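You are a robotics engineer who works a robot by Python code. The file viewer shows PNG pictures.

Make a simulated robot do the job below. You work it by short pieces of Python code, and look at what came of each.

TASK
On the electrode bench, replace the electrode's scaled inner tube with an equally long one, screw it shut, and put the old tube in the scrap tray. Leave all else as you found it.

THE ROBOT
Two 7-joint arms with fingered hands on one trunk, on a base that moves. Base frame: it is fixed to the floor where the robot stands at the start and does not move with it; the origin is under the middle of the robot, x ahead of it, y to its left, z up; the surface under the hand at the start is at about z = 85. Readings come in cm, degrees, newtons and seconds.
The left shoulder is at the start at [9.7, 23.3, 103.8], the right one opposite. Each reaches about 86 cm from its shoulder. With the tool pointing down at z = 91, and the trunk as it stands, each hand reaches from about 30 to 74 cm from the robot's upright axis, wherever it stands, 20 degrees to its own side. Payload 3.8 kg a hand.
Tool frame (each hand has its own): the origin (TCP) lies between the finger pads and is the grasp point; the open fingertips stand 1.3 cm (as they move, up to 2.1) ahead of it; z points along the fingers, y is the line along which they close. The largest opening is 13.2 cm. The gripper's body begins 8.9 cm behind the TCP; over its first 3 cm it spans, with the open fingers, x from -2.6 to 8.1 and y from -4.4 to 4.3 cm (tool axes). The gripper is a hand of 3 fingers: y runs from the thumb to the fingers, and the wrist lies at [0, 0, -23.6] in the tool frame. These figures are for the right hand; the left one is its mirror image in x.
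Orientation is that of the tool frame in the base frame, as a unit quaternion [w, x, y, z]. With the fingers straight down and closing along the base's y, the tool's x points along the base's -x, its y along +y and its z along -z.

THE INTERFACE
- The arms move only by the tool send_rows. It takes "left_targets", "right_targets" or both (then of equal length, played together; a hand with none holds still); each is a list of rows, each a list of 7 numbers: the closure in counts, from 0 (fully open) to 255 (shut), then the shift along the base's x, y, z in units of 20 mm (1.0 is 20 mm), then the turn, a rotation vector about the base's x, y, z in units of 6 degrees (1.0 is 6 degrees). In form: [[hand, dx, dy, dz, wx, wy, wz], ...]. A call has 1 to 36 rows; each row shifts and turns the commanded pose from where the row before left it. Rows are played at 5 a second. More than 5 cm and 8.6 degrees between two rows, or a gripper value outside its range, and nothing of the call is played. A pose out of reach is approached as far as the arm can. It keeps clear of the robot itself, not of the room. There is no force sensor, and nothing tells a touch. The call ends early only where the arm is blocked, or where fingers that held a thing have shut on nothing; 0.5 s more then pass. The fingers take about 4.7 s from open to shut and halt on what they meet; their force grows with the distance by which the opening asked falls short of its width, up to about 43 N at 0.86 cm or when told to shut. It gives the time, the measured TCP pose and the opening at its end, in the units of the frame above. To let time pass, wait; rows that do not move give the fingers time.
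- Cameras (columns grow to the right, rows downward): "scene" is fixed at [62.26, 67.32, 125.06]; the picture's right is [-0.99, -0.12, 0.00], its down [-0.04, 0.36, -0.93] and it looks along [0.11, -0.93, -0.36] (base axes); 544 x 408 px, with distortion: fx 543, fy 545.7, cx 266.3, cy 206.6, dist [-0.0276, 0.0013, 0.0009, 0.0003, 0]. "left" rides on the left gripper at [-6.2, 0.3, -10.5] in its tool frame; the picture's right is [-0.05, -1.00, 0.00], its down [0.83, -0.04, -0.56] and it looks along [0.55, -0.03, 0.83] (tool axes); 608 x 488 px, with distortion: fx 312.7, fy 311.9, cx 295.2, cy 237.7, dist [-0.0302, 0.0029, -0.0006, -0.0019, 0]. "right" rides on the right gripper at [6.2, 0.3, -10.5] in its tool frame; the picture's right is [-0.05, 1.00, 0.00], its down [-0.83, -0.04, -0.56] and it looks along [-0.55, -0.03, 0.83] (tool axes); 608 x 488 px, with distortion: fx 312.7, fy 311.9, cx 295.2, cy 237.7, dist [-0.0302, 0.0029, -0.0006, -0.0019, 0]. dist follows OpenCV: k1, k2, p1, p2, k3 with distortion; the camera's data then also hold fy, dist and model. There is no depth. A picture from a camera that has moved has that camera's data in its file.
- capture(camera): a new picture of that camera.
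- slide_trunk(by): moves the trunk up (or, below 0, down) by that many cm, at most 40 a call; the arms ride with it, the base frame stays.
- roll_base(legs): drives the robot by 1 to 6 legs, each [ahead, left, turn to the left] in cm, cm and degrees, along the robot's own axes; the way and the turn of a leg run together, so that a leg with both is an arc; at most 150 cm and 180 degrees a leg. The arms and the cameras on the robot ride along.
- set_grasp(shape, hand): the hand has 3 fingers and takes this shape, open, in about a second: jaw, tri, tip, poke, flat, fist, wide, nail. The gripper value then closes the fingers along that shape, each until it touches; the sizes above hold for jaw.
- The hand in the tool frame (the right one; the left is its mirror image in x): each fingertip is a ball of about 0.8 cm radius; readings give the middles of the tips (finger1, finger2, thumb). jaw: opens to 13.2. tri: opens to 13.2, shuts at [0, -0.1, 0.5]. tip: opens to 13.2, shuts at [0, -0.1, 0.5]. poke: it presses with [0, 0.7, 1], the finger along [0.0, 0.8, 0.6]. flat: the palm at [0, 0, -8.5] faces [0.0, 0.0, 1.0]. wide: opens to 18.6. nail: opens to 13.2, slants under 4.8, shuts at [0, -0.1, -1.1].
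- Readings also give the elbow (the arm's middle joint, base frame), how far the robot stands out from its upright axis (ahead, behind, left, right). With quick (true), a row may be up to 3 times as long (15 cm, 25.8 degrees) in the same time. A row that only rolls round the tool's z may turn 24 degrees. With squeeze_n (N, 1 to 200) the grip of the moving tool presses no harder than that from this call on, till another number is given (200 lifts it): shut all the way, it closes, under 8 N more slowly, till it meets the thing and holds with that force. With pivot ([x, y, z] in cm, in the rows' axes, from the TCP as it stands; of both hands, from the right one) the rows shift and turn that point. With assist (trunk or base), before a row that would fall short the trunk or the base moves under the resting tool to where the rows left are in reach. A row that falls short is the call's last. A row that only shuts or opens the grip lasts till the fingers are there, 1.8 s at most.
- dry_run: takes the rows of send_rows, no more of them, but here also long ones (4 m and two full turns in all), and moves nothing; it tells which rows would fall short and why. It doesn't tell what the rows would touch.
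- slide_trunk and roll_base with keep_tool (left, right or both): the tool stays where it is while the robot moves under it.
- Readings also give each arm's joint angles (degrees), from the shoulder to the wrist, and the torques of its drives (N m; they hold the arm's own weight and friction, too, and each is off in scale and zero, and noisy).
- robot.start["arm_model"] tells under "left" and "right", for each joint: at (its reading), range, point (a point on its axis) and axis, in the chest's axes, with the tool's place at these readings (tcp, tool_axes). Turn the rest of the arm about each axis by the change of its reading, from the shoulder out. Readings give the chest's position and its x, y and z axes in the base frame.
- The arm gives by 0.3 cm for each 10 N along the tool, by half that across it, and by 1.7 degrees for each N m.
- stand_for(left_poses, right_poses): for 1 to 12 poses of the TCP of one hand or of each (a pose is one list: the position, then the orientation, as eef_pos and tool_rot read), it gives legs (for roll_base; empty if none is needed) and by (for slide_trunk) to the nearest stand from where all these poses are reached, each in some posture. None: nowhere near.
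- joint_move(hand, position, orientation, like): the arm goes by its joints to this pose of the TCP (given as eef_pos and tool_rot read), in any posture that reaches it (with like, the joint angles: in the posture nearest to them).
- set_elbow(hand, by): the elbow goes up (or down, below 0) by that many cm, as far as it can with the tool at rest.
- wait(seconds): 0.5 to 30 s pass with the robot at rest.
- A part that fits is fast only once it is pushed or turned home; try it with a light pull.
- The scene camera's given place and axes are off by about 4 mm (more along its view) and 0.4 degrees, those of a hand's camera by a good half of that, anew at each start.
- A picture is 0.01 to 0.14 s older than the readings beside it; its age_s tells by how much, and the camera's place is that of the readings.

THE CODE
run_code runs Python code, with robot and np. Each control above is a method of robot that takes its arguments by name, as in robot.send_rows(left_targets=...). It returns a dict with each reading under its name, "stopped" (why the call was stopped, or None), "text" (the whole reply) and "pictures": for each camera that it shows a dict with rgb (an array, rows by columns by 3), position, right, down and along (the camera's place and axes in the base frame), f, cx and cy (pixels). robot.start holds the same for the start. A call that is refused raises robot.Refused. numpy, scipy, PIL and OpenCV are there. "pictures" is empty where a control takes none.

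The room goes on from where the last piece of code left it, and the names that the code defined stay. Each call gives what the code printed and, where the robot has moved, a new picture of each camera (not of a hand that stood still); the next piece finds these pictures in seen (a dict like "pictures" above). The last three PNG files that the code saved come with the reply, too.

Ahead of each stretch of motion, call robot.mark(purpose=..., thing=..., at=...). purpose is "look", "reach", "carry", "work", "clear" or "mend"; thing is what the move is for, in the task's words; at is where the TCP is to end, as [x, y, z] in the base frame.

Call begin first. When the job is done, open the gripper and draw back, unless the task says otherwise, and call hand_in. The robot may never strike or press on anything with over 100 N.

Request:
begin()

```text
The code runs in /workdir/runs/start0.
time: 0.0
left_eef_pos: [43.97, -0.57, 99.21]
left_tool_rot: [0.0, -0.001, 1.0, 0.0]
left_opening: 13.19
left_shape: jaw
left_fingertips: [[-1.2, 7.33, 0.46], [1.19, 7.4, 0.54], [-0.04, -7.49, 0.39]]
left_joint angles: [132.4, 42.0, -61.3, 96.2, -71.8, 106.8, -1.5]
left_joint torques: [15.76, 3.4, 5.23, -0.11, -0.2, -0.1, 0.15]
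left_elbow: [40.3, 27.56, 113.32]
right_eef_pos: [35.72, -25.45, 102.03]
right_tool_rot: [0.001, 0.0, 1.0, 0.0]
right_opening: 13.19
right_shape: jaw
right_fingertips: [[1.19, 7.5, 0.55], [-1.23, 7.41, 0.52], [0.03, -7.51, 0.4]]
right_joint angles: [113.7, 88.6, -36.3, 124.0, 125.3, -115.2, -15.9]
right_joint torques: [9.02, 2.9, 4.21, -2.86, 0.11, -0.02, -0.02]
right_elbow: [26.36, -50.15, 111.32]
trunk travel left (down, up): [-32.8, 15.3]
robot x, y, heading: [0.33, -0.26, 0.1]
stands out: [52.7, 28.3, 33.9, 57.1]
chest position: [5.04, -0.04, 102.83]
chest axes: [[0.8597, 0.0, -0.5107], [0.0, 1.0, 0.0], [0.5107, 0.0, 0.8597]]
at 0 s; pictures: scene, right, left
```

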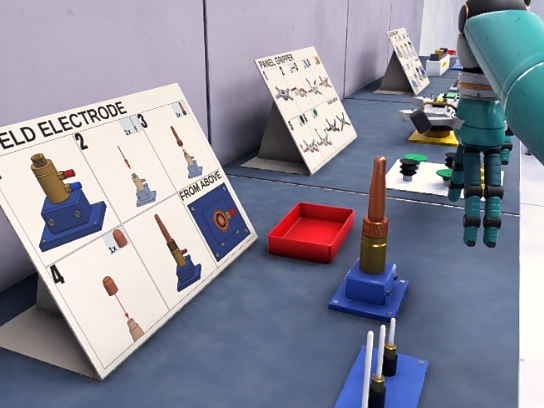

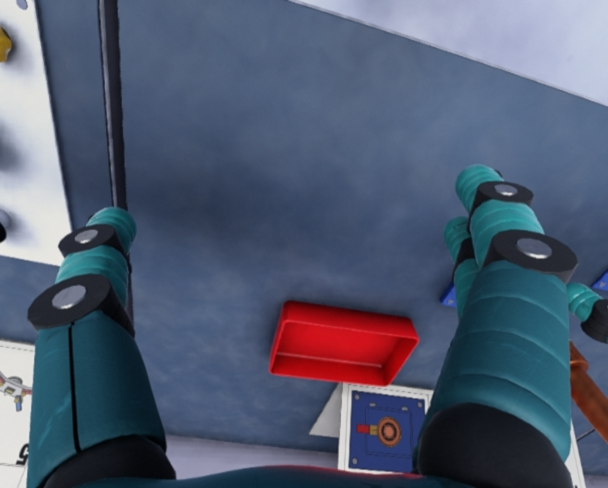

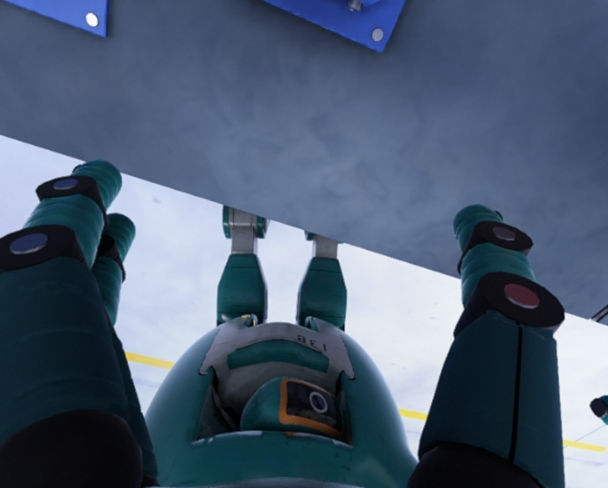

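```python
import cv2, json
from PIL import Image
print(robot.start.keys())
for k,v in robot.start.items():
    if k not in('pictures','text'): print(k, v)
P=robot.start['pictures']
for c in P:
    print(c,{k:v for k,v in P[c].items() if k!='rgb'})
def crop(img,box,s,name):
    x0,y0,x1,y1=box
    im=cv2.resize(img[y0:y1,x0:x1],None,fx=s,fy=s,interpolation=cv2.INTER_CUBIC)
    Image.fromarray(im).save(name)
sc=P['scene']['rgb']
crop(sc,(0,70,270,390),4,'a.png')
crop(sc,(300,140,460,408),4.5,'b.png')
```

```text
dict_keys(['stopped', 'text', 'time', 'left_eef_pos', 'left_tool_rot', 'left_opening', 'left_shape', 'left_fingertips', 'left_joint angles', 'left_joint torques', 'left_elbow', 'right_eef_pos', 'right_tool_rot', 'right_opening', 'right_shape', 'right_fingertips', 'right_joint angles', 'right_joint torques', 'right_elbow', 'trunk travel left (down, up)', 'robot x, y, heading', 'stands out', 'chest position', 'chest axes', 'pictures', 'arm_model'])
stopped None
time 0.0
left_eef_pos [43.97, -0.57, 99.21]
left_tool_rot [0.0, -0.001, 1.0, 0.0]
left_opening 13.19
left_shape jaw
left_fingertips [[-1.2, 7.33, 0.46], [1.19, 7.4, 0.54], [-0.04, -7.49, 0.39]]
left_joint angles [132.4, 42.0, -61.3, 96.2, -71.8, 106.8, -1.5]
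left_joint torques [15.76, 3.4, 5.23, -0.11, -0.2, -0.1, 0.15]
left_elbow [40.3, 27.56, 113.32]
right_eef_pos [35.72, -25.45, 102.03]
right_tool_rot [0.001, 0.0, 1.0, 0.0]
right_opening 13.19
right_shape jaw
right_fingertips [[1.19, 7.5, 0.55], [-1.23, 7.41, 0.52], [0.03, -7.51, 0.4]]
right_joint angles [113.7, 88.6, -36.3, 124.0, 125.3, -115.2, -15.9]
right_joint torques [9.02, 2.9, 4.21, -2.86, 0.11, -0.02, -0.02]
right_elbow [26.36, -50.15, 111.32]
trunk travel left (down, up) [-32.8, 15.3]
robot x, y, heading [0.33, -0.26, 0.1]
stands out [52.7, 28.3, 33.9, 57.1]
chest position [5.04, -0.04, 102.83]
chest axes [[0.8597, 0.0, -0.5107], [0.0, 1.0, 0.0], [0.5107, 0.0, 0.8597]]
arm_model {'left': {'at': [132.38, 41.98, -61.27, 96.23, -71.76, 106.78, -1.49], 'range': [[-66.0, 170.0], [-23.0, 147.0], [-147.0, 147.0], [2.0, 144.0], [-164.0, 164.0], [-115.0, 115.0], [-172.0, 172.0]], 'point': [[2.0, 17.39, 0.0], [3.51, 23.28, 3.26], [9.99, 25.41, 10.12], [24.97, 27.59, 27.11], [25.74, 18.82, 31.8], [23.21, -0.54, 37.1], [26.02, -0.55, 32.37]], 'axis': [[0.0, -0.9553, -0.2955], [-0.6741, -0.2183, 0.7057], [-0.6706, -0.2198, -0.7086], [0.74, -0.2657, -0.6179], [0.125, 0.957, -0.2619], [0.8593, 0.0276, 0.5108], [-0.511, 0.0003, 0.8596]], 'slides': [False, False, False, False, False, False, False], 'tcp': [35.28, -0.55, 16.78], 'tool_axes': [[-0.8596, -0.0015, -0.511], [-0.0012, 1.0, -0.001], [0.511, -0.0003, -0.8596]]}, 'right': {'at': [113.7, 88.64, -36.32, 124.04, 125.32, -115.17, -15.87], 'range': [[-66.0, 170.0], [-23.0, 147.0], [-147.0, 147.0], [2.0, 144.0], [-164.0, 164.0], [-115.0, 115.0], [-172.0, 172.0]], 'point': [[2.0, -17.39, 0.0], [3.87, -23.45, 2.73], [6.68, -31.84, 6.62], [13.82, -50.06, 18.26], [14.8, -43.12, 25.36], [14.69, -25.5, 35.3], [17.51, -25.5, 30.58]],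 'axis': [[0.0, -0.9553, 0.2955], [0.4019, -0.2706, -0.8748], [0.2912, -0.868, 0.4023], [-0.9375, -0.1753, 0.3005], [-0.0053, 0.8709, 0.4914], [0.8259, -0.2732, 0.4932], [0.5125, -0.0007, -0.8587]], 'slides': [False, False, False, False, False, False, False], 'tcp': [26.8, -25.51, 15.01], 'tool_axes': [[-0.8587, -0.0003, -0.5125], [0.0001, 1.0, -0.0007], [0.5125, -0.0007, -0.8587]]}}
scene {'position': array([ 62.26,  67.32, 125.06]), 'right': array([-0.9933, -0.1158,  0.    ]), 'down': array([-0.0418,  0.3585, -0.9326]), 'along': array([ 0.108 , -0.9263, -0.3609]), 'f': 543.0, 'cx': 266.3, 'cy': 206.6, 'fy': 545.7, 'dist': array([-0.0276,  0.0013,  0.0009,  0.0003,  0.    ]), 'model': 'radial', 'age_s': 0.026}
right {'position': array([ 29.55, -25.22, 112.39]), 'right': array([ 0.053 ,  0.9986, -0.0014]), 'down': array([ 0.8295, -0.0432,  0.5569]), 'along': array([ 0.5561, -0.0306, -0.8306]), 'f': 312.7, 'cx': 295.2, 'cy': 237.7, 'fy': 311.9, 'dist': array([-0.0302,  0.0029, -0.0006, -0.0019,  0.    ]), 'model': 'radial', 'age_s': 0.03}
left {'position': array([ 50.16,  -0.18, 109.65]), 'right': array([ 0.0533, -0.9986, -0.    ]), 'down': array([-0.83  , -0.0443,  0.5561]), 'along': array([-0.5553, -0.0295, -0.8312]), 'f': 312.7, 'cx': 295.2, 'cy': 237.7, 'fy': 311.9, 'dist': array([-0.0302,  0.0029, -0.0006, -0.0019,  0.    ]), 'model': 'radial', 'age_s': 0.022}
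at 0 s; pictures: a.png, b.png
```

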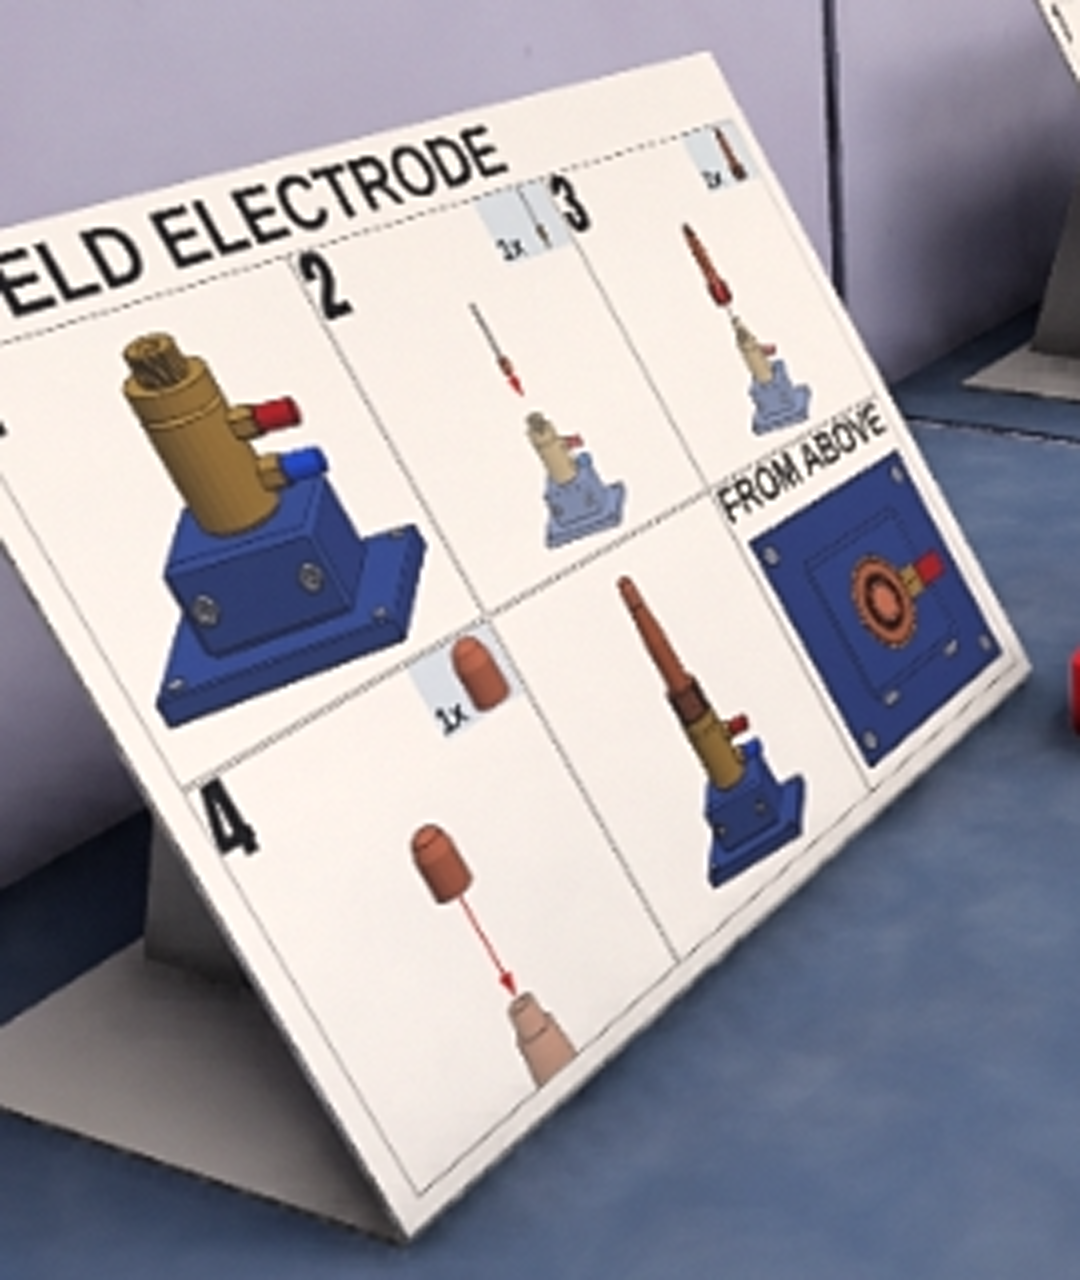

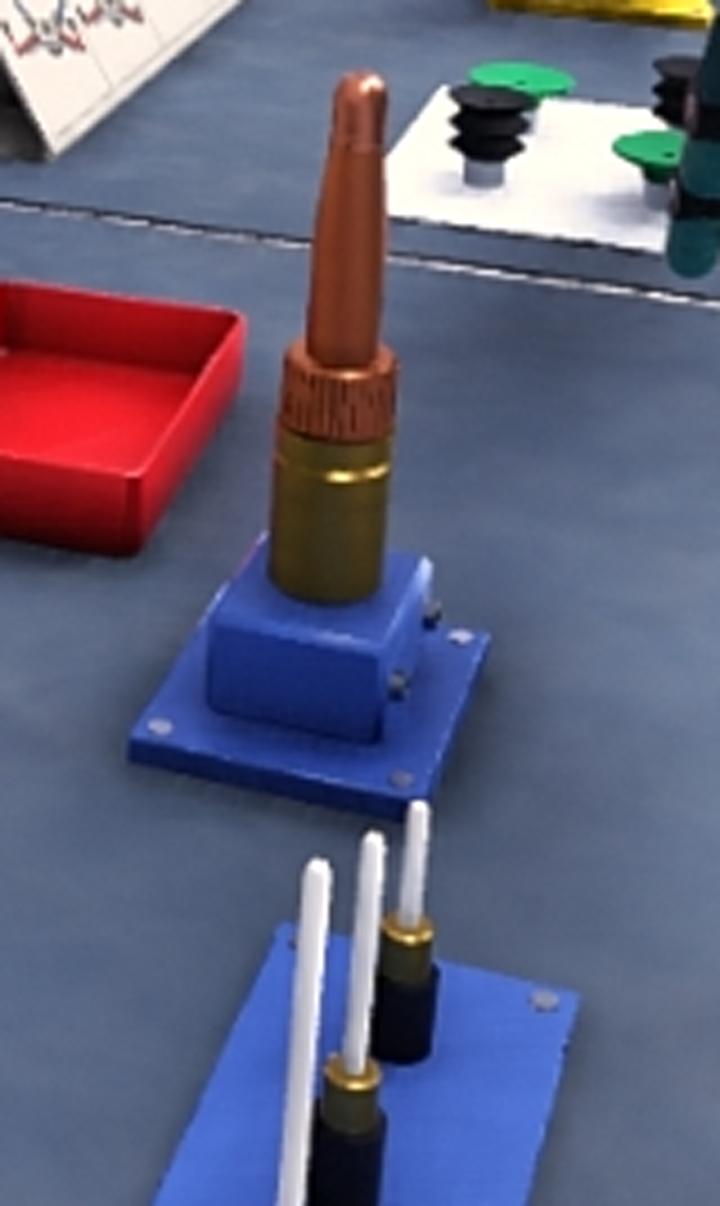

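```python
from scipy.spatial.transform import Rotation as R
def Kmat(c): return np.array([[c['f'],0,c['cx']],[0,c.get('fy',c['f']),c['cy']],[0,0,1.]])
def ray(c,u,v):
    p=cv2.undistortPoints(np.array([[[u,v]]],float),Kmat(c),np.array(c['dist'],float))[0,0]
    d=p[0]*np.array(c['right'])+p[1]*np.array(c['down'])+np.array(c['along'])
    return np.array(c['position'],float),d/np.linalg.norm(d)
def onz(c,u,v,z):
    o,d=ray(c,u,v); return o+d*(z-o[2])/d[2]
def proj(c,X):
    X=np.atleast_2d(np.array(X,float))-np.array(c['position'])
    M=np.array([c['right'],c['down'],c['along']])
    Y=X@M.T
    p,_=cv2.projectPoints(Y,np.zeros(3),np.zeros(3),Kmat(c),np.array(c['dist'],float))
    return p[:,0,:]
def tri(rays):
    A=np.zeros((3,3));b=np.zeros(3)
    for o,d in rays:
        M=np.eye(3)-np.outer(d,d);A+=M;b+=M@o
    X=np.linalg.solve(A,b)
    return X,[np.linalg.norm(np.cross(X-o,d)) for o,d in rays]
def gcrop(img,box,s,name,step=10,pts=None,gain=1.0):
    x0,y0,x1,y1=box
    sub=np.clip(img[y0:y1,x0:x1].astype(float)*gain,0,255).astype(np.uint8)
    im=cv2.resize(sub,None,fx=s,fy=s,interpolation=cv2.INTER_CUBIC).copy()
    for x in range((x0//step+1)*step,x1,step):
        X=int((x-x0+0.5)*s); cv2.line(im,(X,0),(X,8),(255,255,0),1); cv2.putText(im,str(x),(X-12,20),cv2.FONT_HERSHEY_SIMPLEX,0.35,(255,255,0),1)
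    for y in range((y0//step+1)*step,y1,step):
        Y=int((y-y0+0.5)*s); cv2.line(im,(0,Y),(8,Y),(255,255,0),1); cv2.putText(im,str(y),(10,Y+4),cv2.FONT_HERSHEY_SIMPLEX,0.35,(255,255,0),1)
    if pts is not None:
        for (u,v) in pts:
            cv2.circle(im,(int(round((u-x0+0.5)*s)),int(round((v-y0+0.5)*s))),1,(0,255,0),-1)
    Image.fromarray(im).save(name)
def avgcap(cam,n=6):
    ims=[];
    for i in range(n):
        r=robot.capture(camera=cam); c=r['pictures'][cam]; ims.append(c['rgb'].astype(float))
    c=dict(c); c['rgb']=np.clip(np.mean(ims,0),0,255).astype(np.uint8); c['f32']=np.mean(ims,0)
    return c
S0=avgcap('scene'); L0=avgcap('left'); R0=avgcap('right')
gcrop(S0['rgb'],(320,145,420,330),7,'a.png')
gcrop(S0['rgb'],(325,305,440,408),9,'b.png')
gcrop(L0['rgb'],(0,0,440,70),3,'c.png',step=20)
```

```text
at 0 s; pictures: a.png, b.png, c.png
```

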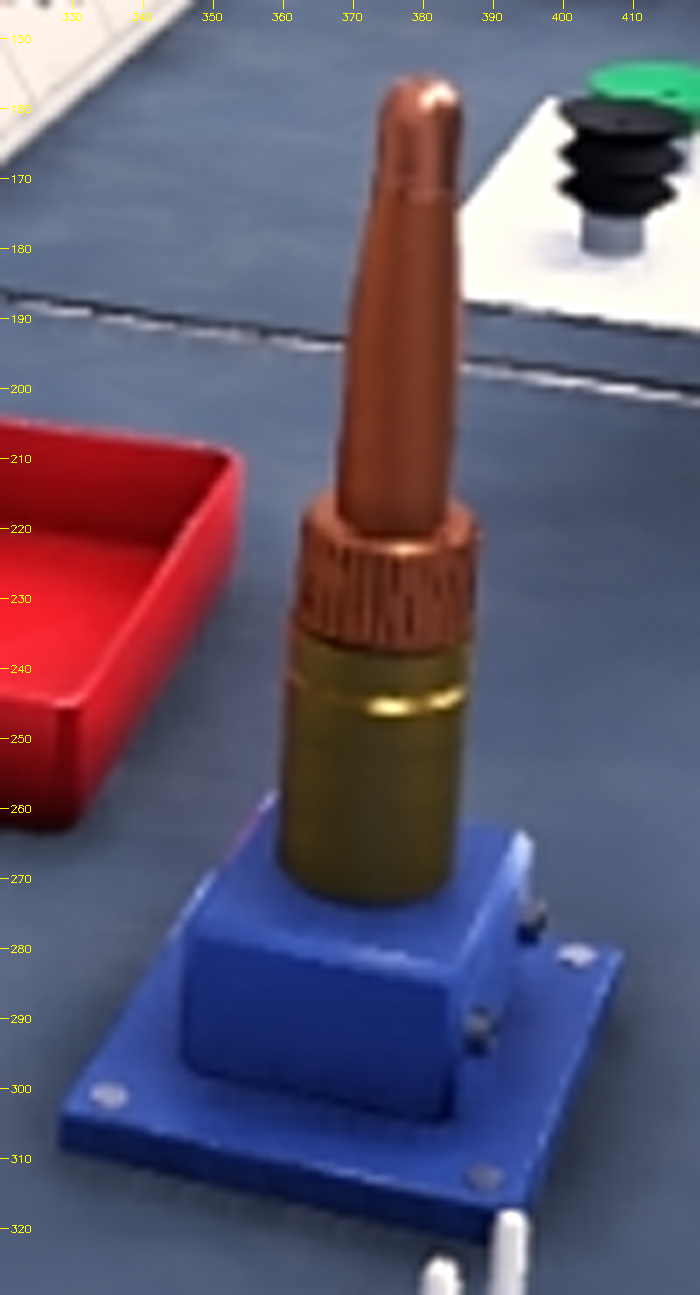

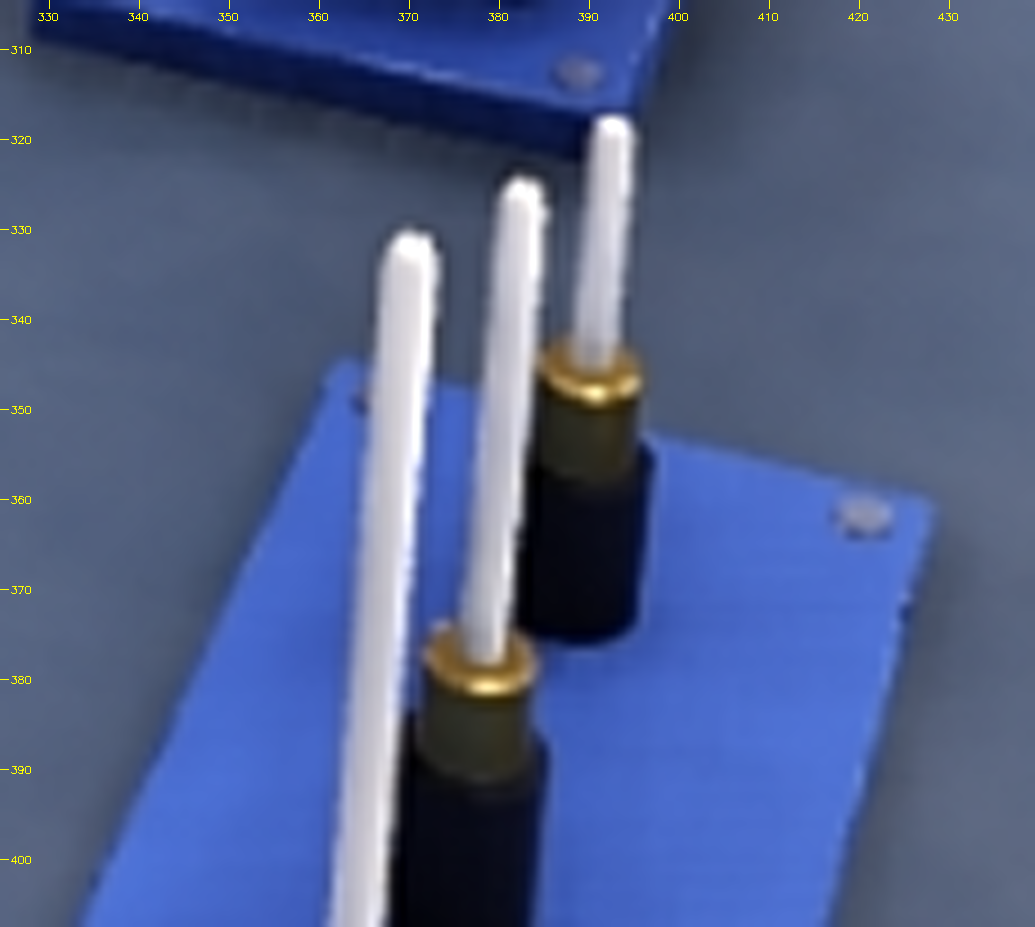

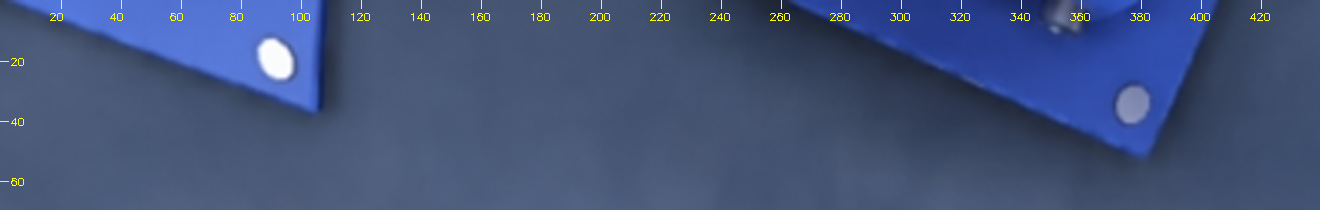

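```python
np.set_printoptions(precision=2,suppress=True,linewidth=150)
print('elec screw',tri([ray(S0,402,281),ray(L0,377.2,34.3)]))
print('rack screw',tri([ray(S0,420.5,361.7),ray(L0,91.5,19.2)]))
for z in (86.0,86.2):
  A=onz(S0,402,281,z);B=onz(S0,388.8,312.5,z);C=onz(S0,335.2,301,z)
  print(z,A,B,C,(A+C)/2,np.linalg.norm(A-B),np.linalg.norm(B-C))
def zat(c,u,v,xy):
    o,d=ray(c,u,v); t=np.dot(np.array(xy)-o[:2],d[:2])/np.dot(d[:2],d[:2]); return o+t*d
E=(A+C)/2
for n,(u,v) in dict(top=(380,155.5),capb=(379,171),nuttop=(375.5,218.5),nutbot=(374.3,233),brassbot=(371.8,266.5)).items():
    print(n,zat(S0,u,v,E[:2]))
print('px/cm',543/np.dot(np.r_[E[:2],98]-S0['position'],S0['along']))
# tray
print('tray',[onz(S0,u,v,85) for u,v in[(270,254),(330,263),(353,224)]])
print('tray R',[tri([ray(S0,*a),ray(R0,*b)]) for a,b in [((268,235),(388,385)),((330,246),(419,338)),((354,210),(285,300)),((300,202),(269,373))]])
print('edge',onz(L0,0,136,85),onz(L0,600,320,85),onz(S0,519,400,85),onz(S0,520,220,85))
T1=onz(S0,389,372,85.5);print(T1,zat(S0,390.3,345.5,T1[:2]),zat(S0,392.7,318,T1[:2]),zat(S0,389.8,355,T1[:2]))
print('board',onz(S0,101,380,85),onz(S0,257,237,85))
gcrop(R0['rgb'],(420,250,608,488),5,'a.png')
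```

```text
elec screw (array([50.41, -5.5 , 85.82]), [np.float64(0.08934419339810434), np.float64(0.08934419339811159)])
rack screw (array([50.32, 12.98, 85.32]), [np.float64(0.08424856963087081), np.float64(0.08424856963088478)])
86.0 [50.55 -5.19 86.  ] [53.28  3.72 86.  ] [60.36  1.59 86.  ] [55.46 -1.8  86.  ] 9.321781012331018 7.393871524843457
86.2 [50.61 -4.82 86.2 ] [53.33  4.05 86.2 ] [60.37  1.93 86.2 ] [55.49 -1.45 86.2 ] 9.274050438791173 7.356012479657366
top [ 55.53  -1.45 105.96]
capb [ 55.5   -1.45 103.88]
nuttop [55.48 -1.45 97.23]
nutbot [55.49 -1.45 95.1 ]
brassbot [55.47 -1.44 90.03]
px/cm 7.465637568278733
tray [array([ 71.11, -13.9 ,  85.  ]), array([ 61.13, -11.77,  85.  ]), array([ 56.93, -28.4 ,  85.  ])]
tray R [(array([ 71.46, -14.49,  88.06]), [np.float64(0.11404458876441974), np.float64(0.11404458876442129)]), (array([ 61.28, -11.89,  87.98]), [np.float64(0.03832606399075401), np.float64(0.038326063990766636)]), (array([ 56.23, -28.12,  87.12]), [np.float64(1.0159218718317382), np.float64(1.0159218718317462)]), (array([ 67.17, -30.7 ,  88.15]), [np.float64(0.046973023560896776), np.float64(0.04697302356091613)])]
edge [42.16 22.84 85.  ] [ 23.71 -38.35  85.  ] [40.72 18.1  85.  ] [ 24.71 -34.14  85.  ]
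[54.29 15.53 85.5 ] [54.44 15.51 89.04] [54.47 15.5  92.58] [54.39 15.51 87.79]
board [86.51 20.09 85.  ] [ 74.16 -20.43  85.  ]
at 0 s; pictures: a.png
```

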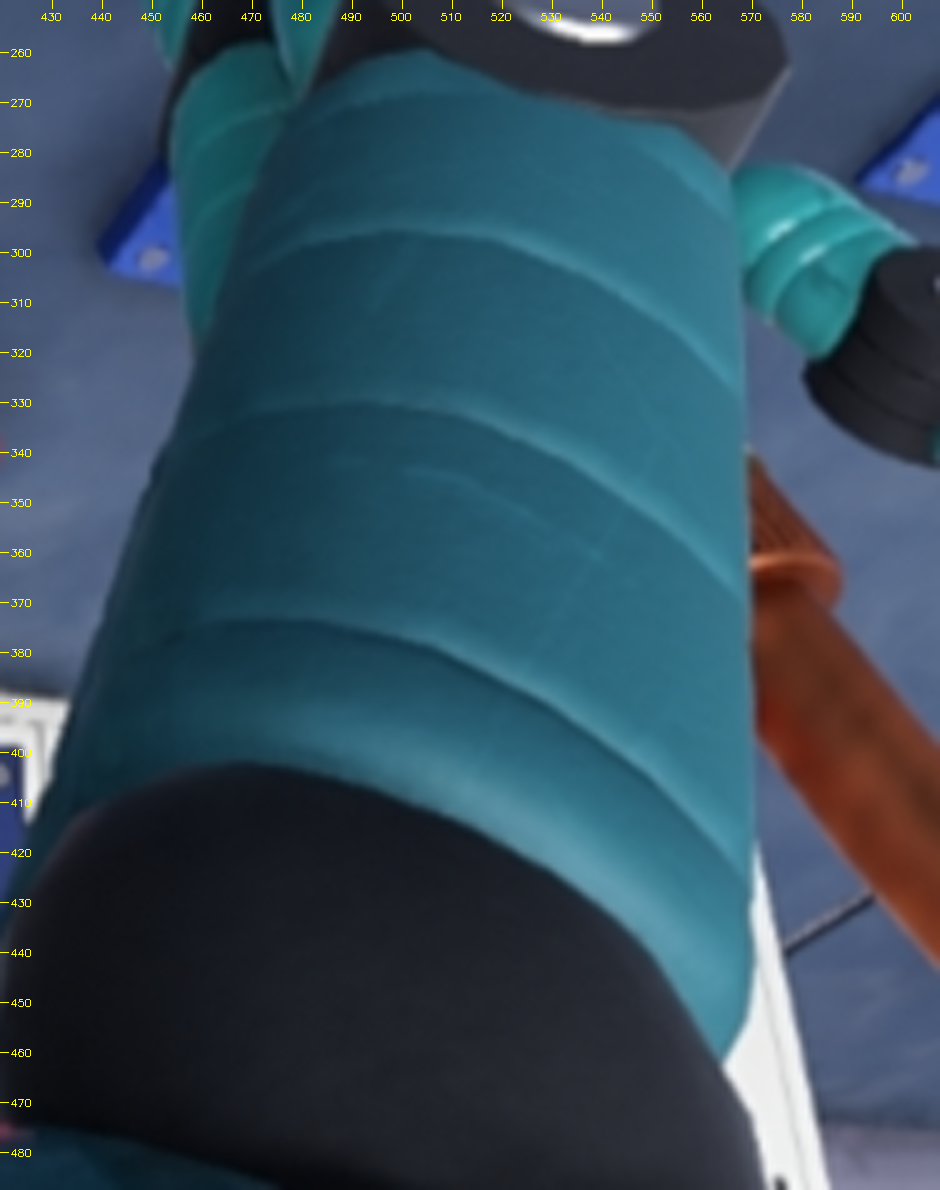

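```python
def q2R(q): return R.from_quat([q[1],q[2],q[3],q[0]])
def R2q(r):
    x,y,z,w=r.as_quat(); return [float(w),float(x),float(y),float(z)]
Rdown=q2R([0,0,1,0])
def Ryaw(a): return R.from_euler('z',a,degrees=True)*Rdown
def pose(p,a): return [float(x) for x in p]+R2q(Ryaw(a))
r=robot.stand_for(left_poses=[pose([55.4,-2,97.5],0),pose([55.4,-2,111],0),pose([56,21,90],0),pose([56,21,104],0),pose([46,8,87.5],0)],right_poses=[pose([55.4,-2,97],0),pose([55.4,-2,107],0),pose([64,-21,90],0)])
print(r['text'])
r=robot.dry_run(left_targets=[[0,0,0,6,0,0,0],[0,5.7,-0.7,0,0,0,-15],[0,0,0,-7,0,0,-12]])
print(r['text'])
gcrop(S0['rgb'],(430,0,544,260),4.5,'a.png',step=20,gain=1.3)
```

```text
legs: [[22.5, 7.5, 0.0]]
by: 10.0
left hand would fall short: row 3 (row 3: joint 6, 7 at its end (1 is at the shoulder); short by 2.8 cm and 15.0 degrees; another posture of the arm reaches the last pose; with assist the robot looks for a place from which the rows are in reach)
left fingertips at the last pose, as now bent (base frame): [[56.5, -9.4, 96.7], [58.8, -8.6, 96.7], [53.0, 5.2, 96.8]]
at 0 s; pictures: scene, a.png
```

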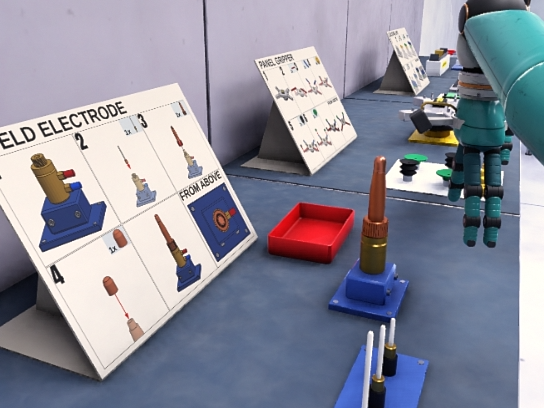

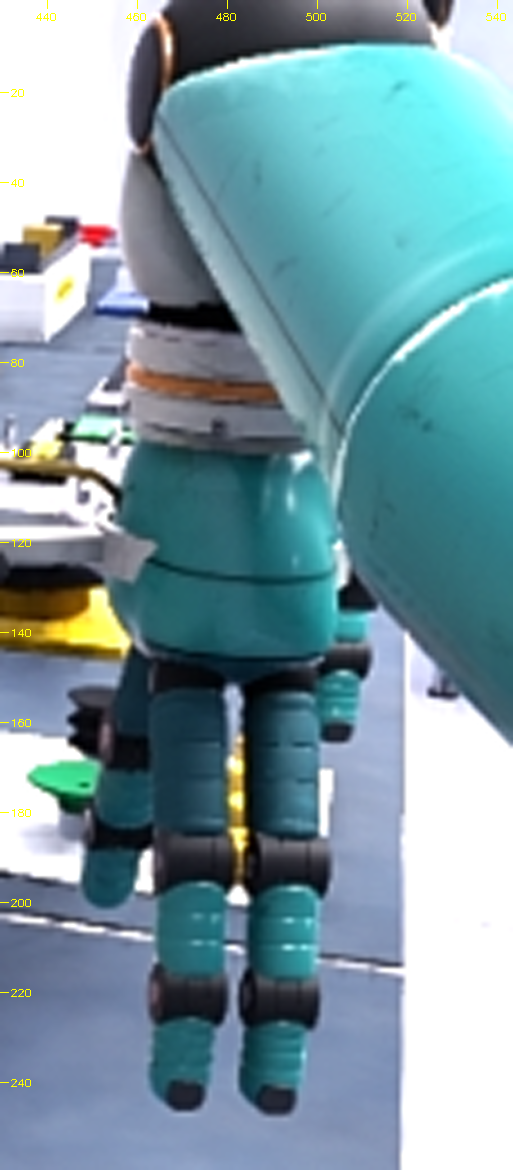

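```python
from scipy.optimize import least_squares
AM=robot.start['arm_model']
def fk(h,q,cp,cR):
    m=AM[h]; T=np.eye(4); pts=[]
    for i in range(7):
        p=np.array(m['point'][i]);a=np.array(m['axis'][i]);a/=np.linalg.norm(a)
        pts.append(T[:3,:3]@p+T[:3,3])
        Rm=R.from_rotvec(a*np.radians(q[i]-m['at'][i])).as_matrix()
        Ti=np.eye(4);Ti[:3,:3]=Rm;Ti[:3,3]=p-Rm@p;T=T@Ti
    p=T[:3,:3]@np.array(m['tcp'])+T[:3,3]; Rt=T[:3,:3]@np.array(m['tool_axes']).T
    return cp+cR@p,cR@Rt,[cp+cR@x for x in pts]
cp0=np.array(robot.start['chest position']);cR0=np.array(robot.start['chest axes']).T
for h in('left','right'):
    p,Rt,pts=fk(h,robot.start[h+'_joint angles'],cp0,cR0);print(h,p,np.array(pts))
def ik(h,p,Rt,q0,cp,cR,w=0.002):
    rg=np.array(AM[h]['range']);mid=rg.mean(1);half=(rg[:,1]-rg[:,0])/2
    def f(q):
        pp,RR,_=fk(h,q,cp,cR)
        return np.r_[pp-p,30*(RR[:,2]-Rt[:,2]),0.3*((q[:6]-mid[:6])/half[:6])**8,1e-4*(q-q0)]
    s=least_squares(f,np.clip(q0,rg[:,0]+.1,rg[:,1]-.1),bounds=(rg[:,0],rg[:,1]))
    return s.x,np.linalg.norm(s.fun[:6])
for name,ps in dict(a=[pose([55.4,-2,97.5],0),pose([55.4,-2,109],0)],b=[pose([55.4,-2,97.5],0),pose([55.4,-2,111],0),pose([56,21,90],0),pose([56,21,104],0)],c=[pose([46,8,87.5],0)]).items():
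    print(name,robot.stand_for(left_poses=ps)['text'])
print(robot.stand_for(right_poses=[pose([55.4,-2,97],0),pose([55.4,-2,107],0)])['text'])
print(robot.stand_for(right_poses=[pose([64,-21,90],0)])['text'])
for dx,dz in[(0,15),(8,15),(14,15),(14,10)]:
    print('stand',dx,dz)
    for h,p in[('left',[55.4,-2,97.5]),('left',[55.4,-2,110]),('left',[56,21,90]),('left',[56,21,104]),('left',[47,8,87.5]),('right',[55.4,-2,97]),('right',[55.4,-2,108]),('right',[64,-21,92])]:
        q,e=ik(h,np.array(p),Rdown.as_matrix(),np.array(robot.start[h+'_joint angles']),cp0+[dx,0,dz],cR0);print(h,p,q.round(0),round(e,2))
```

```text
left [43.98 -0.57 99.24] [[  6.76  17.35 101.81]
 [  9.72  23.24 103.84]
 [ 18.79  25.37 106.43]
 [ 40.35  27.56 113.4 ]
 [ 43.41  18.79 117.03]
 [ 43.96  -0.57 122.88]
 [ 43.96  -0.58 117.38]]
right [ 35.76 -25.55 102.06] [[  6.76 -17.43 101.81]
 [  9.76 -23.49 103.2 ]
 [ 14.17 -31.88 105.11]
 [ 26.27 -50.09 111.47]
 [ 30.73 -43.15 117.07]
 [ 35.71 -25.54 125.69]
 [ 35.72 -25.54 120.19]]
a legs: [[15.0, 0.0, 0.0]]
by: 0.0
b legs: [[7.5, -7.5, 0.0]]
by: 10.0
c legs: []
by: 0.0
legs: [[7.5, 7.5, 0.0]]
by: 0.0
legs: [[7.5, 0.0, 0.0]]
by: 0.0
stand 0 15
left [55.4, -2, 97.5] [132.  35. -93.  77. -73.  80.  -1.] 0.0
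left [55.4, -2, 110] [144.  36. -92.  70. -63.  90.  -1.] 0.0
left [56, 21, 90] [116.  66. -91.  94. -84.  74.  -1.] 0.0
left [56, 21, 104] [135.  70. -96.  93. -71.  85.  -2.] 0.0
left [47, 8, 87.5] [117.  53. -92. 109. -91.  73.  -1.] 0.0
right [55.4, -2, 97] [130.  42. -92.  83. 105. -80. -16.] 0.0
right [55.4, -2, 108] [141.  43. -91.  78. 114. -88. -16.] 0.0
right [64, -21, 92] [119.  56. -92.  69. 102. -78. -16.] 0.0
stand 8 15
left [55.4, -2, 97.5] [132.  40. -90.  97. -77.  79.  -1.] 0.0
left [55.4, -2, 110] [143.  43. -85.  91. -65.  89.  -1.] 0.0
left [56, 21, 90] [114.  75. -90. 114. -88.  73.  -1.] 0.0
left [56, 21, 104] [134.  79. -92. 113. -72.  85.  -2.] 0.0
left [47, 8, 87.5] [117.  55. -93. 125. -96.  73.  -0.] 0.0
right [55.4, -2, 97] [130.  47. -90. 103. 102. -78. -16.] 0.0
right [55.4, -2, 108] [140.  49. -86.  98. 113. -87. -16.] 0.0
right [64, -21, 92] [118.  67. -91.  95.  98. -76. -16.] 0.0
stand 14 15
left [55.4, -2, 97.5] [132.  42. -88. 110. -78.  78.  -1.] 0.0
left [55.4, -2, 110] [143.  45. -81. 104. -65.  89.  -1.] 0.0
left [56, 21, 90] [112.  80. -89. 128. -92.  73.   1.] 0.0
left [56, 21, 104] [134.  85. -88. 126. -71.  85.  -1.] 0.0
left [47, 8, 87.5] [ 124.   53. -102.  136.  -99.   67.   12.] 0.0
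right [55.4, -2, 97] [130.  48. -88. 115. 100. -78. -16.] 0.0
right [55.4, -2, 108] [140.  51. -82. 111. 113. -87. -16.] 0.0
right [64, -21, 92] [117.  74. -90. 110.  95. -75. -16.] 0.0
stand 14 10
left [55.4, -2, 97.5] [136.  43. -85. 108. -73.  82.  -1.] 0.0
left [55.4, -2, 110] [147.  45. -79.  99. -60.  93.  -1.] 0.0
left [56, 21, 90] [122.  82. -91. 129. -84.  76.   1.] 0.0
left [56, 21, 104] [140.  85. -87. 122. -65.  91.  -2.] 0.0
left [47, 8, 87.5] [130.  56. -98. 138. -90.  69.  13.] 0.01
right [55.4, -2, 97] [135.  50. -85. 114. 107. -82. -16.] 0.0
right [55.4, -2, 108] [145.  52. -80. 106. 119. -92. -16.] 0.0
right [64, -21, 92] [125.  76. -92. 110. 101. -78. -16.] 0.0
at 0 s; pictures: scene
```

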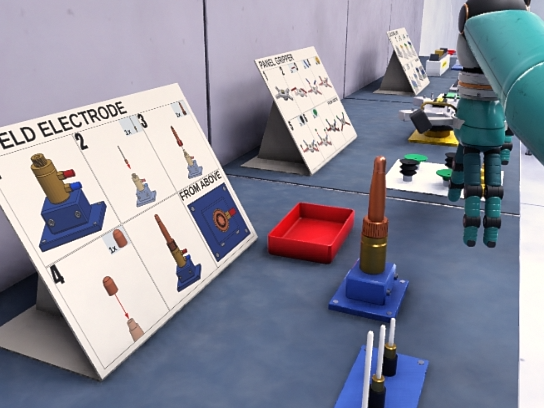

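```python
print([onz(L0,u,v,z) for u,v,z in[(243,210,5),(322,236,5),(243,255,30),(322,260,30)]])
for dx,dz in[(15,0),(20,0),(10,5),(15,5),(10,10)]:
    print('stand',dx,dz)
    for h,p in[('left',[55.4,-2,97.5]),('left',[55.4,-2,110]),('left',[56,21,90]),('left',[56,21,104]),('left',[47,8,87.5]),('right',[55.4,-2,97]),('right',[55.4,-2,108]),('right',[64,-21,92])]:
        q,e=ik(h,np.array(p),Rdown.as_matrix(),np.array(robot.start[h+'_joint angles']),cp0+[dx,0,dz],cR0);print(h,p,q.round(0),round(e,2))
for z in(97,104,108,112,116,120):
    r=robot.stand_for(left_poses=[pose([55.4,-2,z],0)]);print(z,r['legs'],r['by'])
r=robot.stand_for(left_poses=[pose([55.4,-2,97.5],0),pose([55.4,-2,109],0),pose([56,21,90],0),pose([56,21,102],0),pose([63,8,87.5],0)],right_poses=[pose([55.4,-2,97],0),pose([55.4,-2,105],0),pose([64,-21,90],0)])
print(r['text'])
gcrop(L0['rgb'],(120,180,450,488),3,'a.png',step=20,gain=1.8)
```

```text
[array([-8.13, 16.59,  5.  ]), array([-18.36, -14.59,   5.  ]), array([-10.57,  13.23,  30.  ]), array([-11.25, -12.09,  30.  ])]
stand 15 0
left [55.4, -2, 97.5] [145.  45. -79. 103. -62.  91.  -1.] 0.0
left [55.4, -2, 110] [157.  43. -77.  86. -52. 103.  -2.] 0.0
left [56, 21, 90] [135.  86. -87. 127. -70.  86.  -0.] 0.0
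left [56, 21, 104] [151.  83. -84. 113. -55. 103.  -9.] 0.0
left [47, 8, 87.5] [129.  60. -74. 138. -72.  85.  11.] 0.01
right [55.4, -2, 97] [144.  52. -79. 109. 118. -91. -16.] 0.0
right [55.4, -2, 108] [ 154.   51.  -77.   95.  127. -102.  -16.] 0.0
right [64, -21, 92] [138.  78. -92. 109. 111. -88. -16.] 0.0
stand 20 0
left [55.4, -2, 97.5] [145.  45. -74. 112. -61.  91.  -1.] 0.0
left [55.4, -2, 110] [157.  44. -71.  95. -50. 103.  -2.] 0.0
left [56, 21, 90] [128.  89. -75. 137. -68.  89.  11.] 0.01
left [56, 21, 104] [151.  87. -78. 122. -51. 103. -11.] 0.0
left [47, 8, 87.5] [106.  43. -45. 144. -73. 110.  33.] 0.23
right [55.4, -2, 97] [143.  52. -74. 118. 120. -91. -16.] 0.0
right [55.4, -2, 108] [ 154.   52.  -71.  103.  130. -102.  -16.] 0.0
right [64, -21, 92] [137.  83. -88. 120. 112. -88. -16.] 0.0
stand 10 5
left [55.4, -2, 97.5] [141.  43. -85.  97. -67.  87.  -1.] 0.0
left [55.4, -2, 110] [152.  43. -82.  84. -57.  99.  -1.] 0.0
left [56, 21, 90] [129.  80. -92. 119. -76.  81.  -1.] 0.0
left [56, 21, 104] [146.  80. -89. 109. -62.  96.  -4.] 0.0
left [47, 8, 87.5] [129.  60. -87. 131. -80.  78.   2.] 0.0
right [55.4, -2, 97] [139.  50. -85. 103. 112. -86. -16.] 0.0
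right [55.4, -2, 108] [150.  50. -82.  92. 122. -97. -16.] 0.0
right [64, -21, 92] [132.  72. -94.  99. 107. -83. -16.] 0.0
stand 15 5
left [55.4, -2, 97.5] [140.  44. -81. 107. -67.  86.  -1.] 0.0
left [55.4, -2, 110] [152.  45. -77.  94. -56.  98.  -1.] 0.0
left [56, 21, 90] [129.  85. -89. 130. -77.  81.   1.] 0.0
left [56, 21, 104] [146.  85. -84. 119. -59.  97.  -4.] 0.0
left [47, 8, 87.5] [120.  58. -75. 139. -83.  85.  15.] 0.01
right [55.4, -2, 97] [139.  51. -81. 113. 113. -86. -16.] 0.0
right [55.4, -2, 108] [149.  52. -77. 102. 123. -97. -16.] 0.0
right [64, -21, 92] [132.  78. -92. 111. 106. -83. -16.] 0.0
stand 10 10
left [55.4, -2, 97.5] [136.  42. -87. 100. -72.  82.  -1.] 0.0
left [55.4, -2, 110] [148.  43. -83.  91. -61.  94.  -1.] 0.0
left [56, 21, 90] [122.  79. -91. 120. -83.  76.  -1.] 0.0
left [56, 21, 104] [140.  81. -90. 114. -67.  90.  -2.] 0.0
left [47, 8, 87.5] [124.  58. -91. 131. -89.  74.   3.] 0.0
right [55.4, -2, 97] [135.  49. -87. 106. 107. -82. -16.] 0.0
right [55.4, -2, 108] [145.  50. -83.  98. 118. -92. -16.] 0.0
right [64, -21, 92] [125.  71. -93. 100. 102. -79. -16.] 0.0
97 [[7.5, 0.0, 0.0]] 0.0
104 [[7.5, -7.5, 0.0]] 0.0
108 [[15.0, 0.0, 0.0]] 0.0
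112 [[7.5, -7.5, 0.0]] 10.0
116 [[15.0, 0.0, 0.0]] 10.0
120 [[7.5, -7.5, 0.0], [0.0, 0.0, -15.0]] 10.0
legs: [[22.5, 7.5, 0.0]]
by: 10.0
at 0 s; pictures: scene, a.png
```

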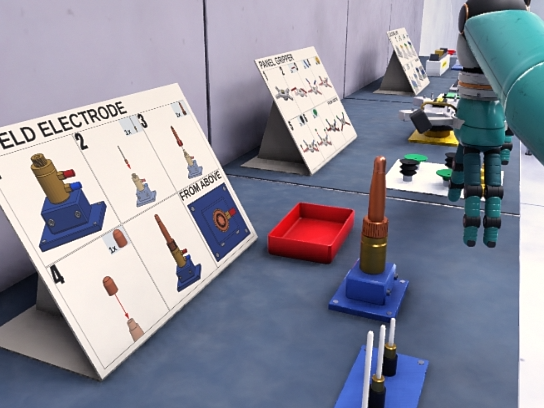

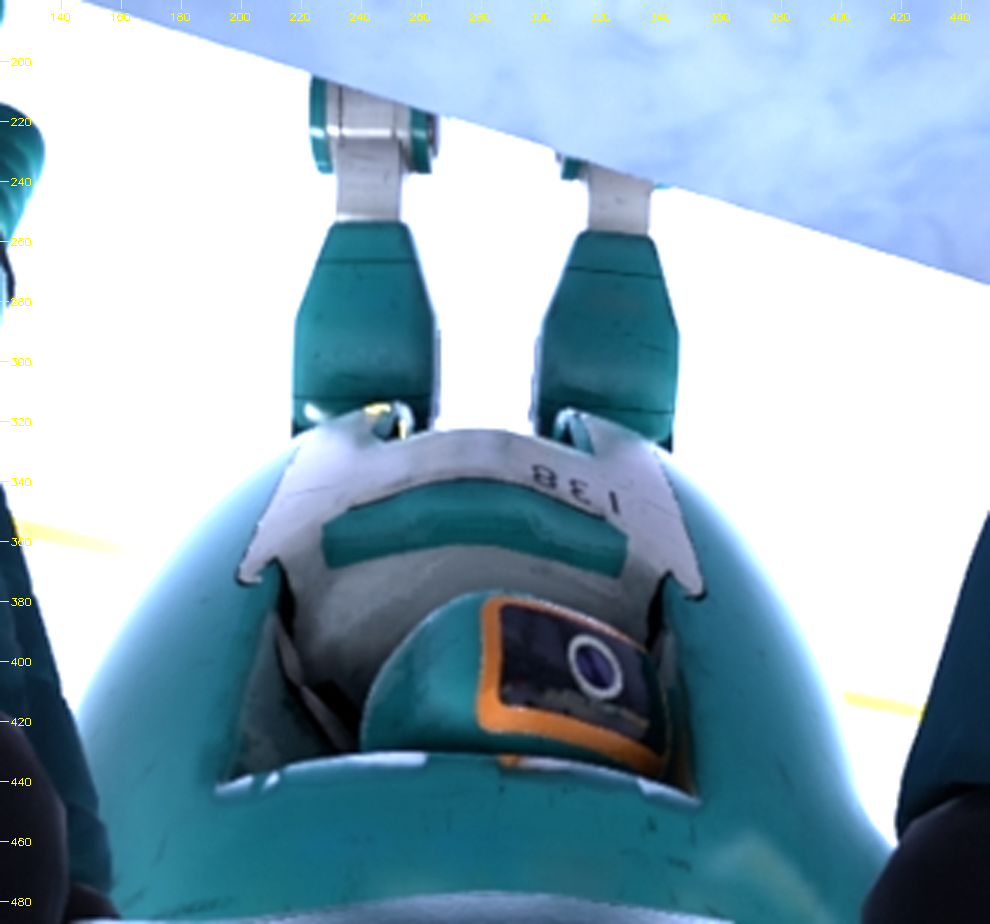

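```python
def show(r,hs=('left','right')):
    global last
    last=r
    print('t',r.get('time'),'stopped:',r['stopped'])
    for h in hs:
        if h+'_eef_pos' not in r: continue
        Rm=q2R(r[h+'_tool_rot']); M=Rm.as_matrix()
        yaw=np.degrees(np.arctan2(-M[0,1],M[1,1]))
        print(h,r[h+'_eef_pos'],'yaw %.1f'%yaw,'ztilt',np.degrees(M[:2,2]).round(2),'open',r[h+'_opening'],'tips',r[h+'_fingertips'])
        print('   q',r[h+'_joint angles'],'tau',r[h+'_joint torques'],'elbow',r[h+'_elbow'])
    print('base',r.get('robot x, y, heading'),'chest',r.get('chest position'),r.get('chest axes',[0])[0],r.get('trunk travel left (down, up)'))
robot.mark(purpose='reach',thing="electrode's screwed shank",at=[55.4,-2,97.8])
r=robot.slide_trunk(by=11); show(r); print(r['text'])
```

```text
t 1.9 stopped: None
left [44.17, -0.53, 110.13] yaw 0.1 ztilt [-0.11  0.11] open 13.19 tips [[-1.2, 7.33, 0.46], [1.19, 7.4, 0.54], [-0.04, -7.49, 0.39]]
   q [116.9, 36.8, -58.9, 89.2, -76.4, 107.9, -7.9] tau [17.15, 4.9, 5.38, 0.99, -0.04, -0.03, 0.2] elbow [37.33, 26.97, 123.98]
right [35.94, -25.48, 112.87] yaw 0.1 ztilt [-0.23 -0.11] open 13.19 tips [[1.19, 7.5, 0.55], [-1.23, 7.41, 0.52], [0.03, -7.51, 0.4]]
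   q [98.2, 81.7, -37.5, 118.9, 119.1, -115.0, -20.3] tau [10.93, 4.34, 5.02, -2.04, 0.23, -0.13, 0.02] elbow [24.34, -49.44, 122.3]
base [0.34, -0.26, 0.1] chest [1.72, 0.03, 114.18] [0.9526, 0.0001, -0.3043] [-43.8, 4.3]
time: 1.9
left_eef_pos: [44.17, -0.53, 110.13]
left_tool_rot: [-0.001, -0.001, 1.0, 0.001]
left_opening: 13.19
left_shape: jaw
left_fingertips: [[-1.2, 7.33, 0.46], [1.19, 7.4, 0.54], [-0.04, -7.49, 0.39]]
left_joint angles: [116.9, 36.8, -58.9, 89.2, -76.4, 107.9, -7.9]
left_joint torques: [17.15, 4.9, 5.38, 0.99, -0.04, -0.03, 0.2]
left_elbow: [37.33, 26.97, 123.98]
right_eef_pos: [35.94, -25.48, 112.87]
right_tool_rot: [-0.002, -0.001, 1.0, -0.001]
right_opening: 13.19
right_shape: jaw
right_fingertips: [[1.19, 7.5, 0.55], [-1.23, 7.41, 0.52], [0.03, -7.51, 0.4]]
right_joint angles: [98.2, 81.7, -37.5, 118.9, 119.1, -115.0, -20.3]
right_joint torques: [10.93, 4.34, 5.02, -2.04, 0.23, -0.13, 0.02]
right_elbow: [24.34, -49.44, 122.3]
trunk travel left (down, up): [-43.8, 4.3]
robot x, y, heading: [0.34, -0.26, 0.1]
stands out: [52.8, 28.0, 33.5, 56.5]
chest position: [1.72, 0.03, 114.18]
chest axes: [[0.9526, 0.0001, -0.3043], [0.0, 1.0, 0.0001], [0.3043, -0.0001, 0.9526]]
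at 2 s; pictures: scene, right, left
```

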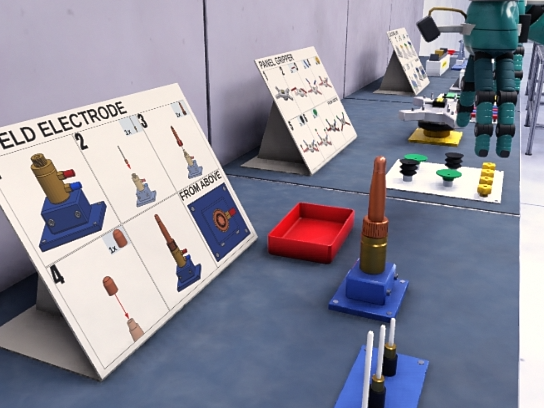

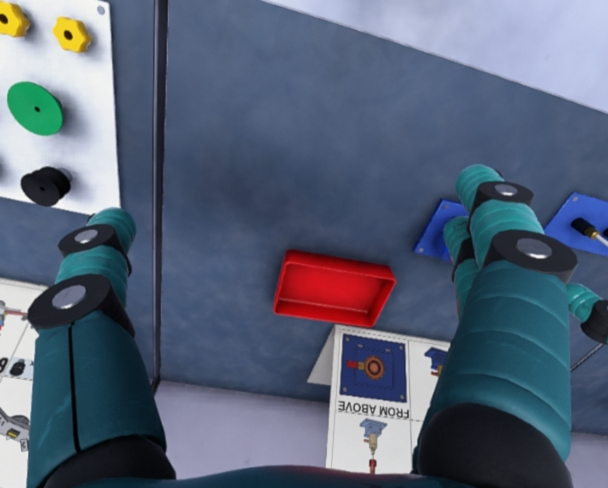

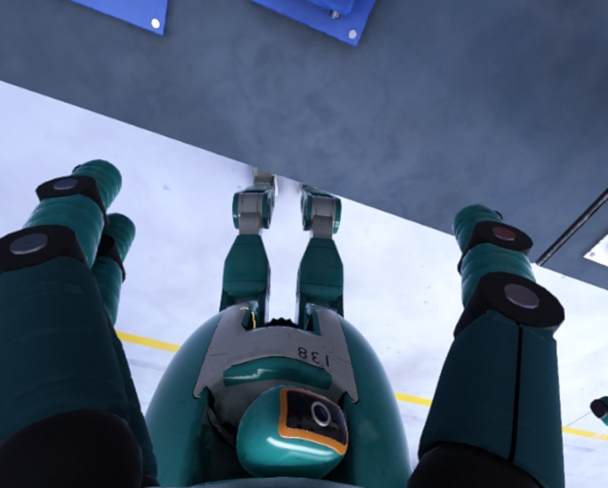

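```python
S1=avgcap('scene'); L1=avgcap('left'); R1=avgcap('right'); st1=r
cp1=np.array(r['chest position']);cR1=np.array(r['chest axes']).T
for dx in[11,15,19]:
    print('stand',dx)
    for h,p in[('left',[55.4,-2,97.5]),('left',[55.4,-2,110]),('left',[56,21,90]),('left',[56,21,104]),('left',[47,8,87.5]),('left',[64,8,87.5]),('right',[55.4,-2,97]),('right',[55.4,-2,108]),('right',[64,-21,92])]:
        q,e=ik(h,np.array(p),Rdown.as_matrix(),np.array(st1[h+'_joint angles']),cp1+[dx,0,0],cR1);print(h,p,q.round(0),round(e,2))
for nm,kw in dict(l=dict(left_poses=[pose([55.4,-2,97.5],0),pose([55.4,-2,111],0),pose([56,21,90],0),pose([56,21,104],0)]),r=dict(right_poses=[pose([55.4,-2,97],0),pose([55.4,-2,107],0)]),t=dict(right_poses=[pose([64,-21,90],0)])).items():
    x=robot.stand_for(**kw);print(nm,x['legs'],x['by'])
```

```text
stand 11
left [55.4, -2, 97.5] [126.  38. -93.  95. -69.  76.  -8.] 0.0
left [55.4, -2, 110] [139.  40. -92.  87. -56.  86.  -8.] 0.0
left [56, 21, 90] [107.  72. -91. 114. -83.  74.  -8.] 0.0
left [56, 21, 104] [130.  75. -98. 110. -66.  83.  -8.] 0.0
left [47, 8, 87.5] [109.  53. -92. 125. -90.  72.  -7.] 0.0
left [64, 8, 87.5] [109.  44. -93.  86. -81.  74.  -8.] 0.0
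right [55.4, -2, 97] [123.  44. -91. 101. 108. -77. -20.] 0.0
right [55.4, -2, 108] [134.  47. -90.  94. 120. -86. -20.] 0.0
right [64, -21, 92] [110.  64. -93.  94. 102. -77. -20.] 0.0
stand 15
left [55.4, -2, 97.5] [126.  39. -91. 104. -70.  75.  -8.] 0.0
left [55.4, -2, 110] [139.  42. -88.  96. -56.  86.  -8.] 0.0
left [56, 21, 90] [106.  75. -91. 123. -85.  74.  -7.] 0.0
left [56, 21, 104] [131.  79. -96. 119. -66.  83.  -8.] 0.0
left [47, 8, 87.5] [111.  52. -94. 133. -92.  70.   1.] 0.0
left [64, 8, 87.5] [109.  48. -92.  97. -83.  73.  -8.] 0.0
right [55.4, -2, 97] [123.  46. -90. 110. 107. -76. -20.] 0.0
right [55.4, -2, 108] [134.  49. -87. 103. 120. -85. -20.] 0.0
right [64, -21, 92] [110.  69. -92. 104. 101. -76. -20.] 0.0
stand 19
left [55.4, -2, 97.5] [127.  40. -89. 112. -71.  75.  -8.] 0.0
left [55.4, -2, 110] [139.  43. -84. 103. -56.  85.  -8.] 0.0
left [56, 21, 90] [106.  78. -91. 132. -87.  73.  -1.] 0.0
left [56, 21, 104] [131.  83. -94. 127. -65.  83.  -7.] 0.0
left [47, 8, 87.5] [101.  50. -83. 140. -97.  81.  14.] 0.01
left [64, 8, 87.5] [109.  50. -92. 106. -85.  73.  -8.] 0.0
right [55.4, -2, 97] [124.  47. -88. 117. 106. -76. -20.] 0.0
right [55.4, -2, 108] [134.  50. -83. 111. 120. -85. -20.] 0.0
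right [64, -21, 92] [109.  73. -92. 114.  99. -75. -20.] 0.0
l [[7.5, -7.5, 0.0]] 0.0
r [[7.5, 7.5, 0.0]] 0.0
t [[7.5, 0.0, 0.0]] -10.0
at 2 s; pictures: scene
```

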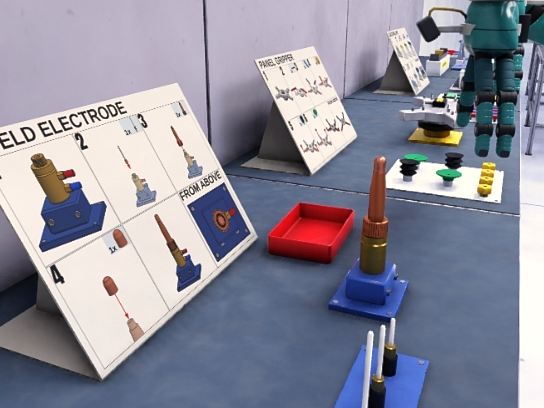

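```python
r=robot.roll_base(legs=[[14,0,0]]); show(r)
```

```text
t 3.8 stopped: None
left [58.22, -0.59, 110.24] yaw -0.0 ztilt [0.11 0.  ] open 13.19 tips [[-1.2, 7.33, 0.46], [1.19, 7.4, 0.54], [-0.04, -7.49, 0.39]]
   q [117.0, 36.8, -58.9, 89.3, -76.4, 107.9, -7.8] tau [16.99, 4.7, 4.94, 0.36, -0.08, -0.19, 0.21] elbow [51.55, 27.01, 123.97]
right [49.89, -25.66, 113.05] yaw 0.1 ztilt [ 0.11 -0.11] open 13.19 tips [[1.19, 7.5, 0.55], [-1.23, 7.41, 0.52], [0.03, -7.51, 0.4]]
   q [98.4, 81.8, -37.4, 119.0, 119.2, -115.1, -20.3] tau [10.52, 3.84, 4.71, -2.34, 0.08, 0.02, -0.03] elbow [38.42, -49.32, 122.64]
base [14.11, 0.23, -0.2] chest [15.82, 0.09, 114.24] [0.953, -0.0013, -0.3028] [-43.8, 4.4]
at 4 s; pictures: scene, right, left
```

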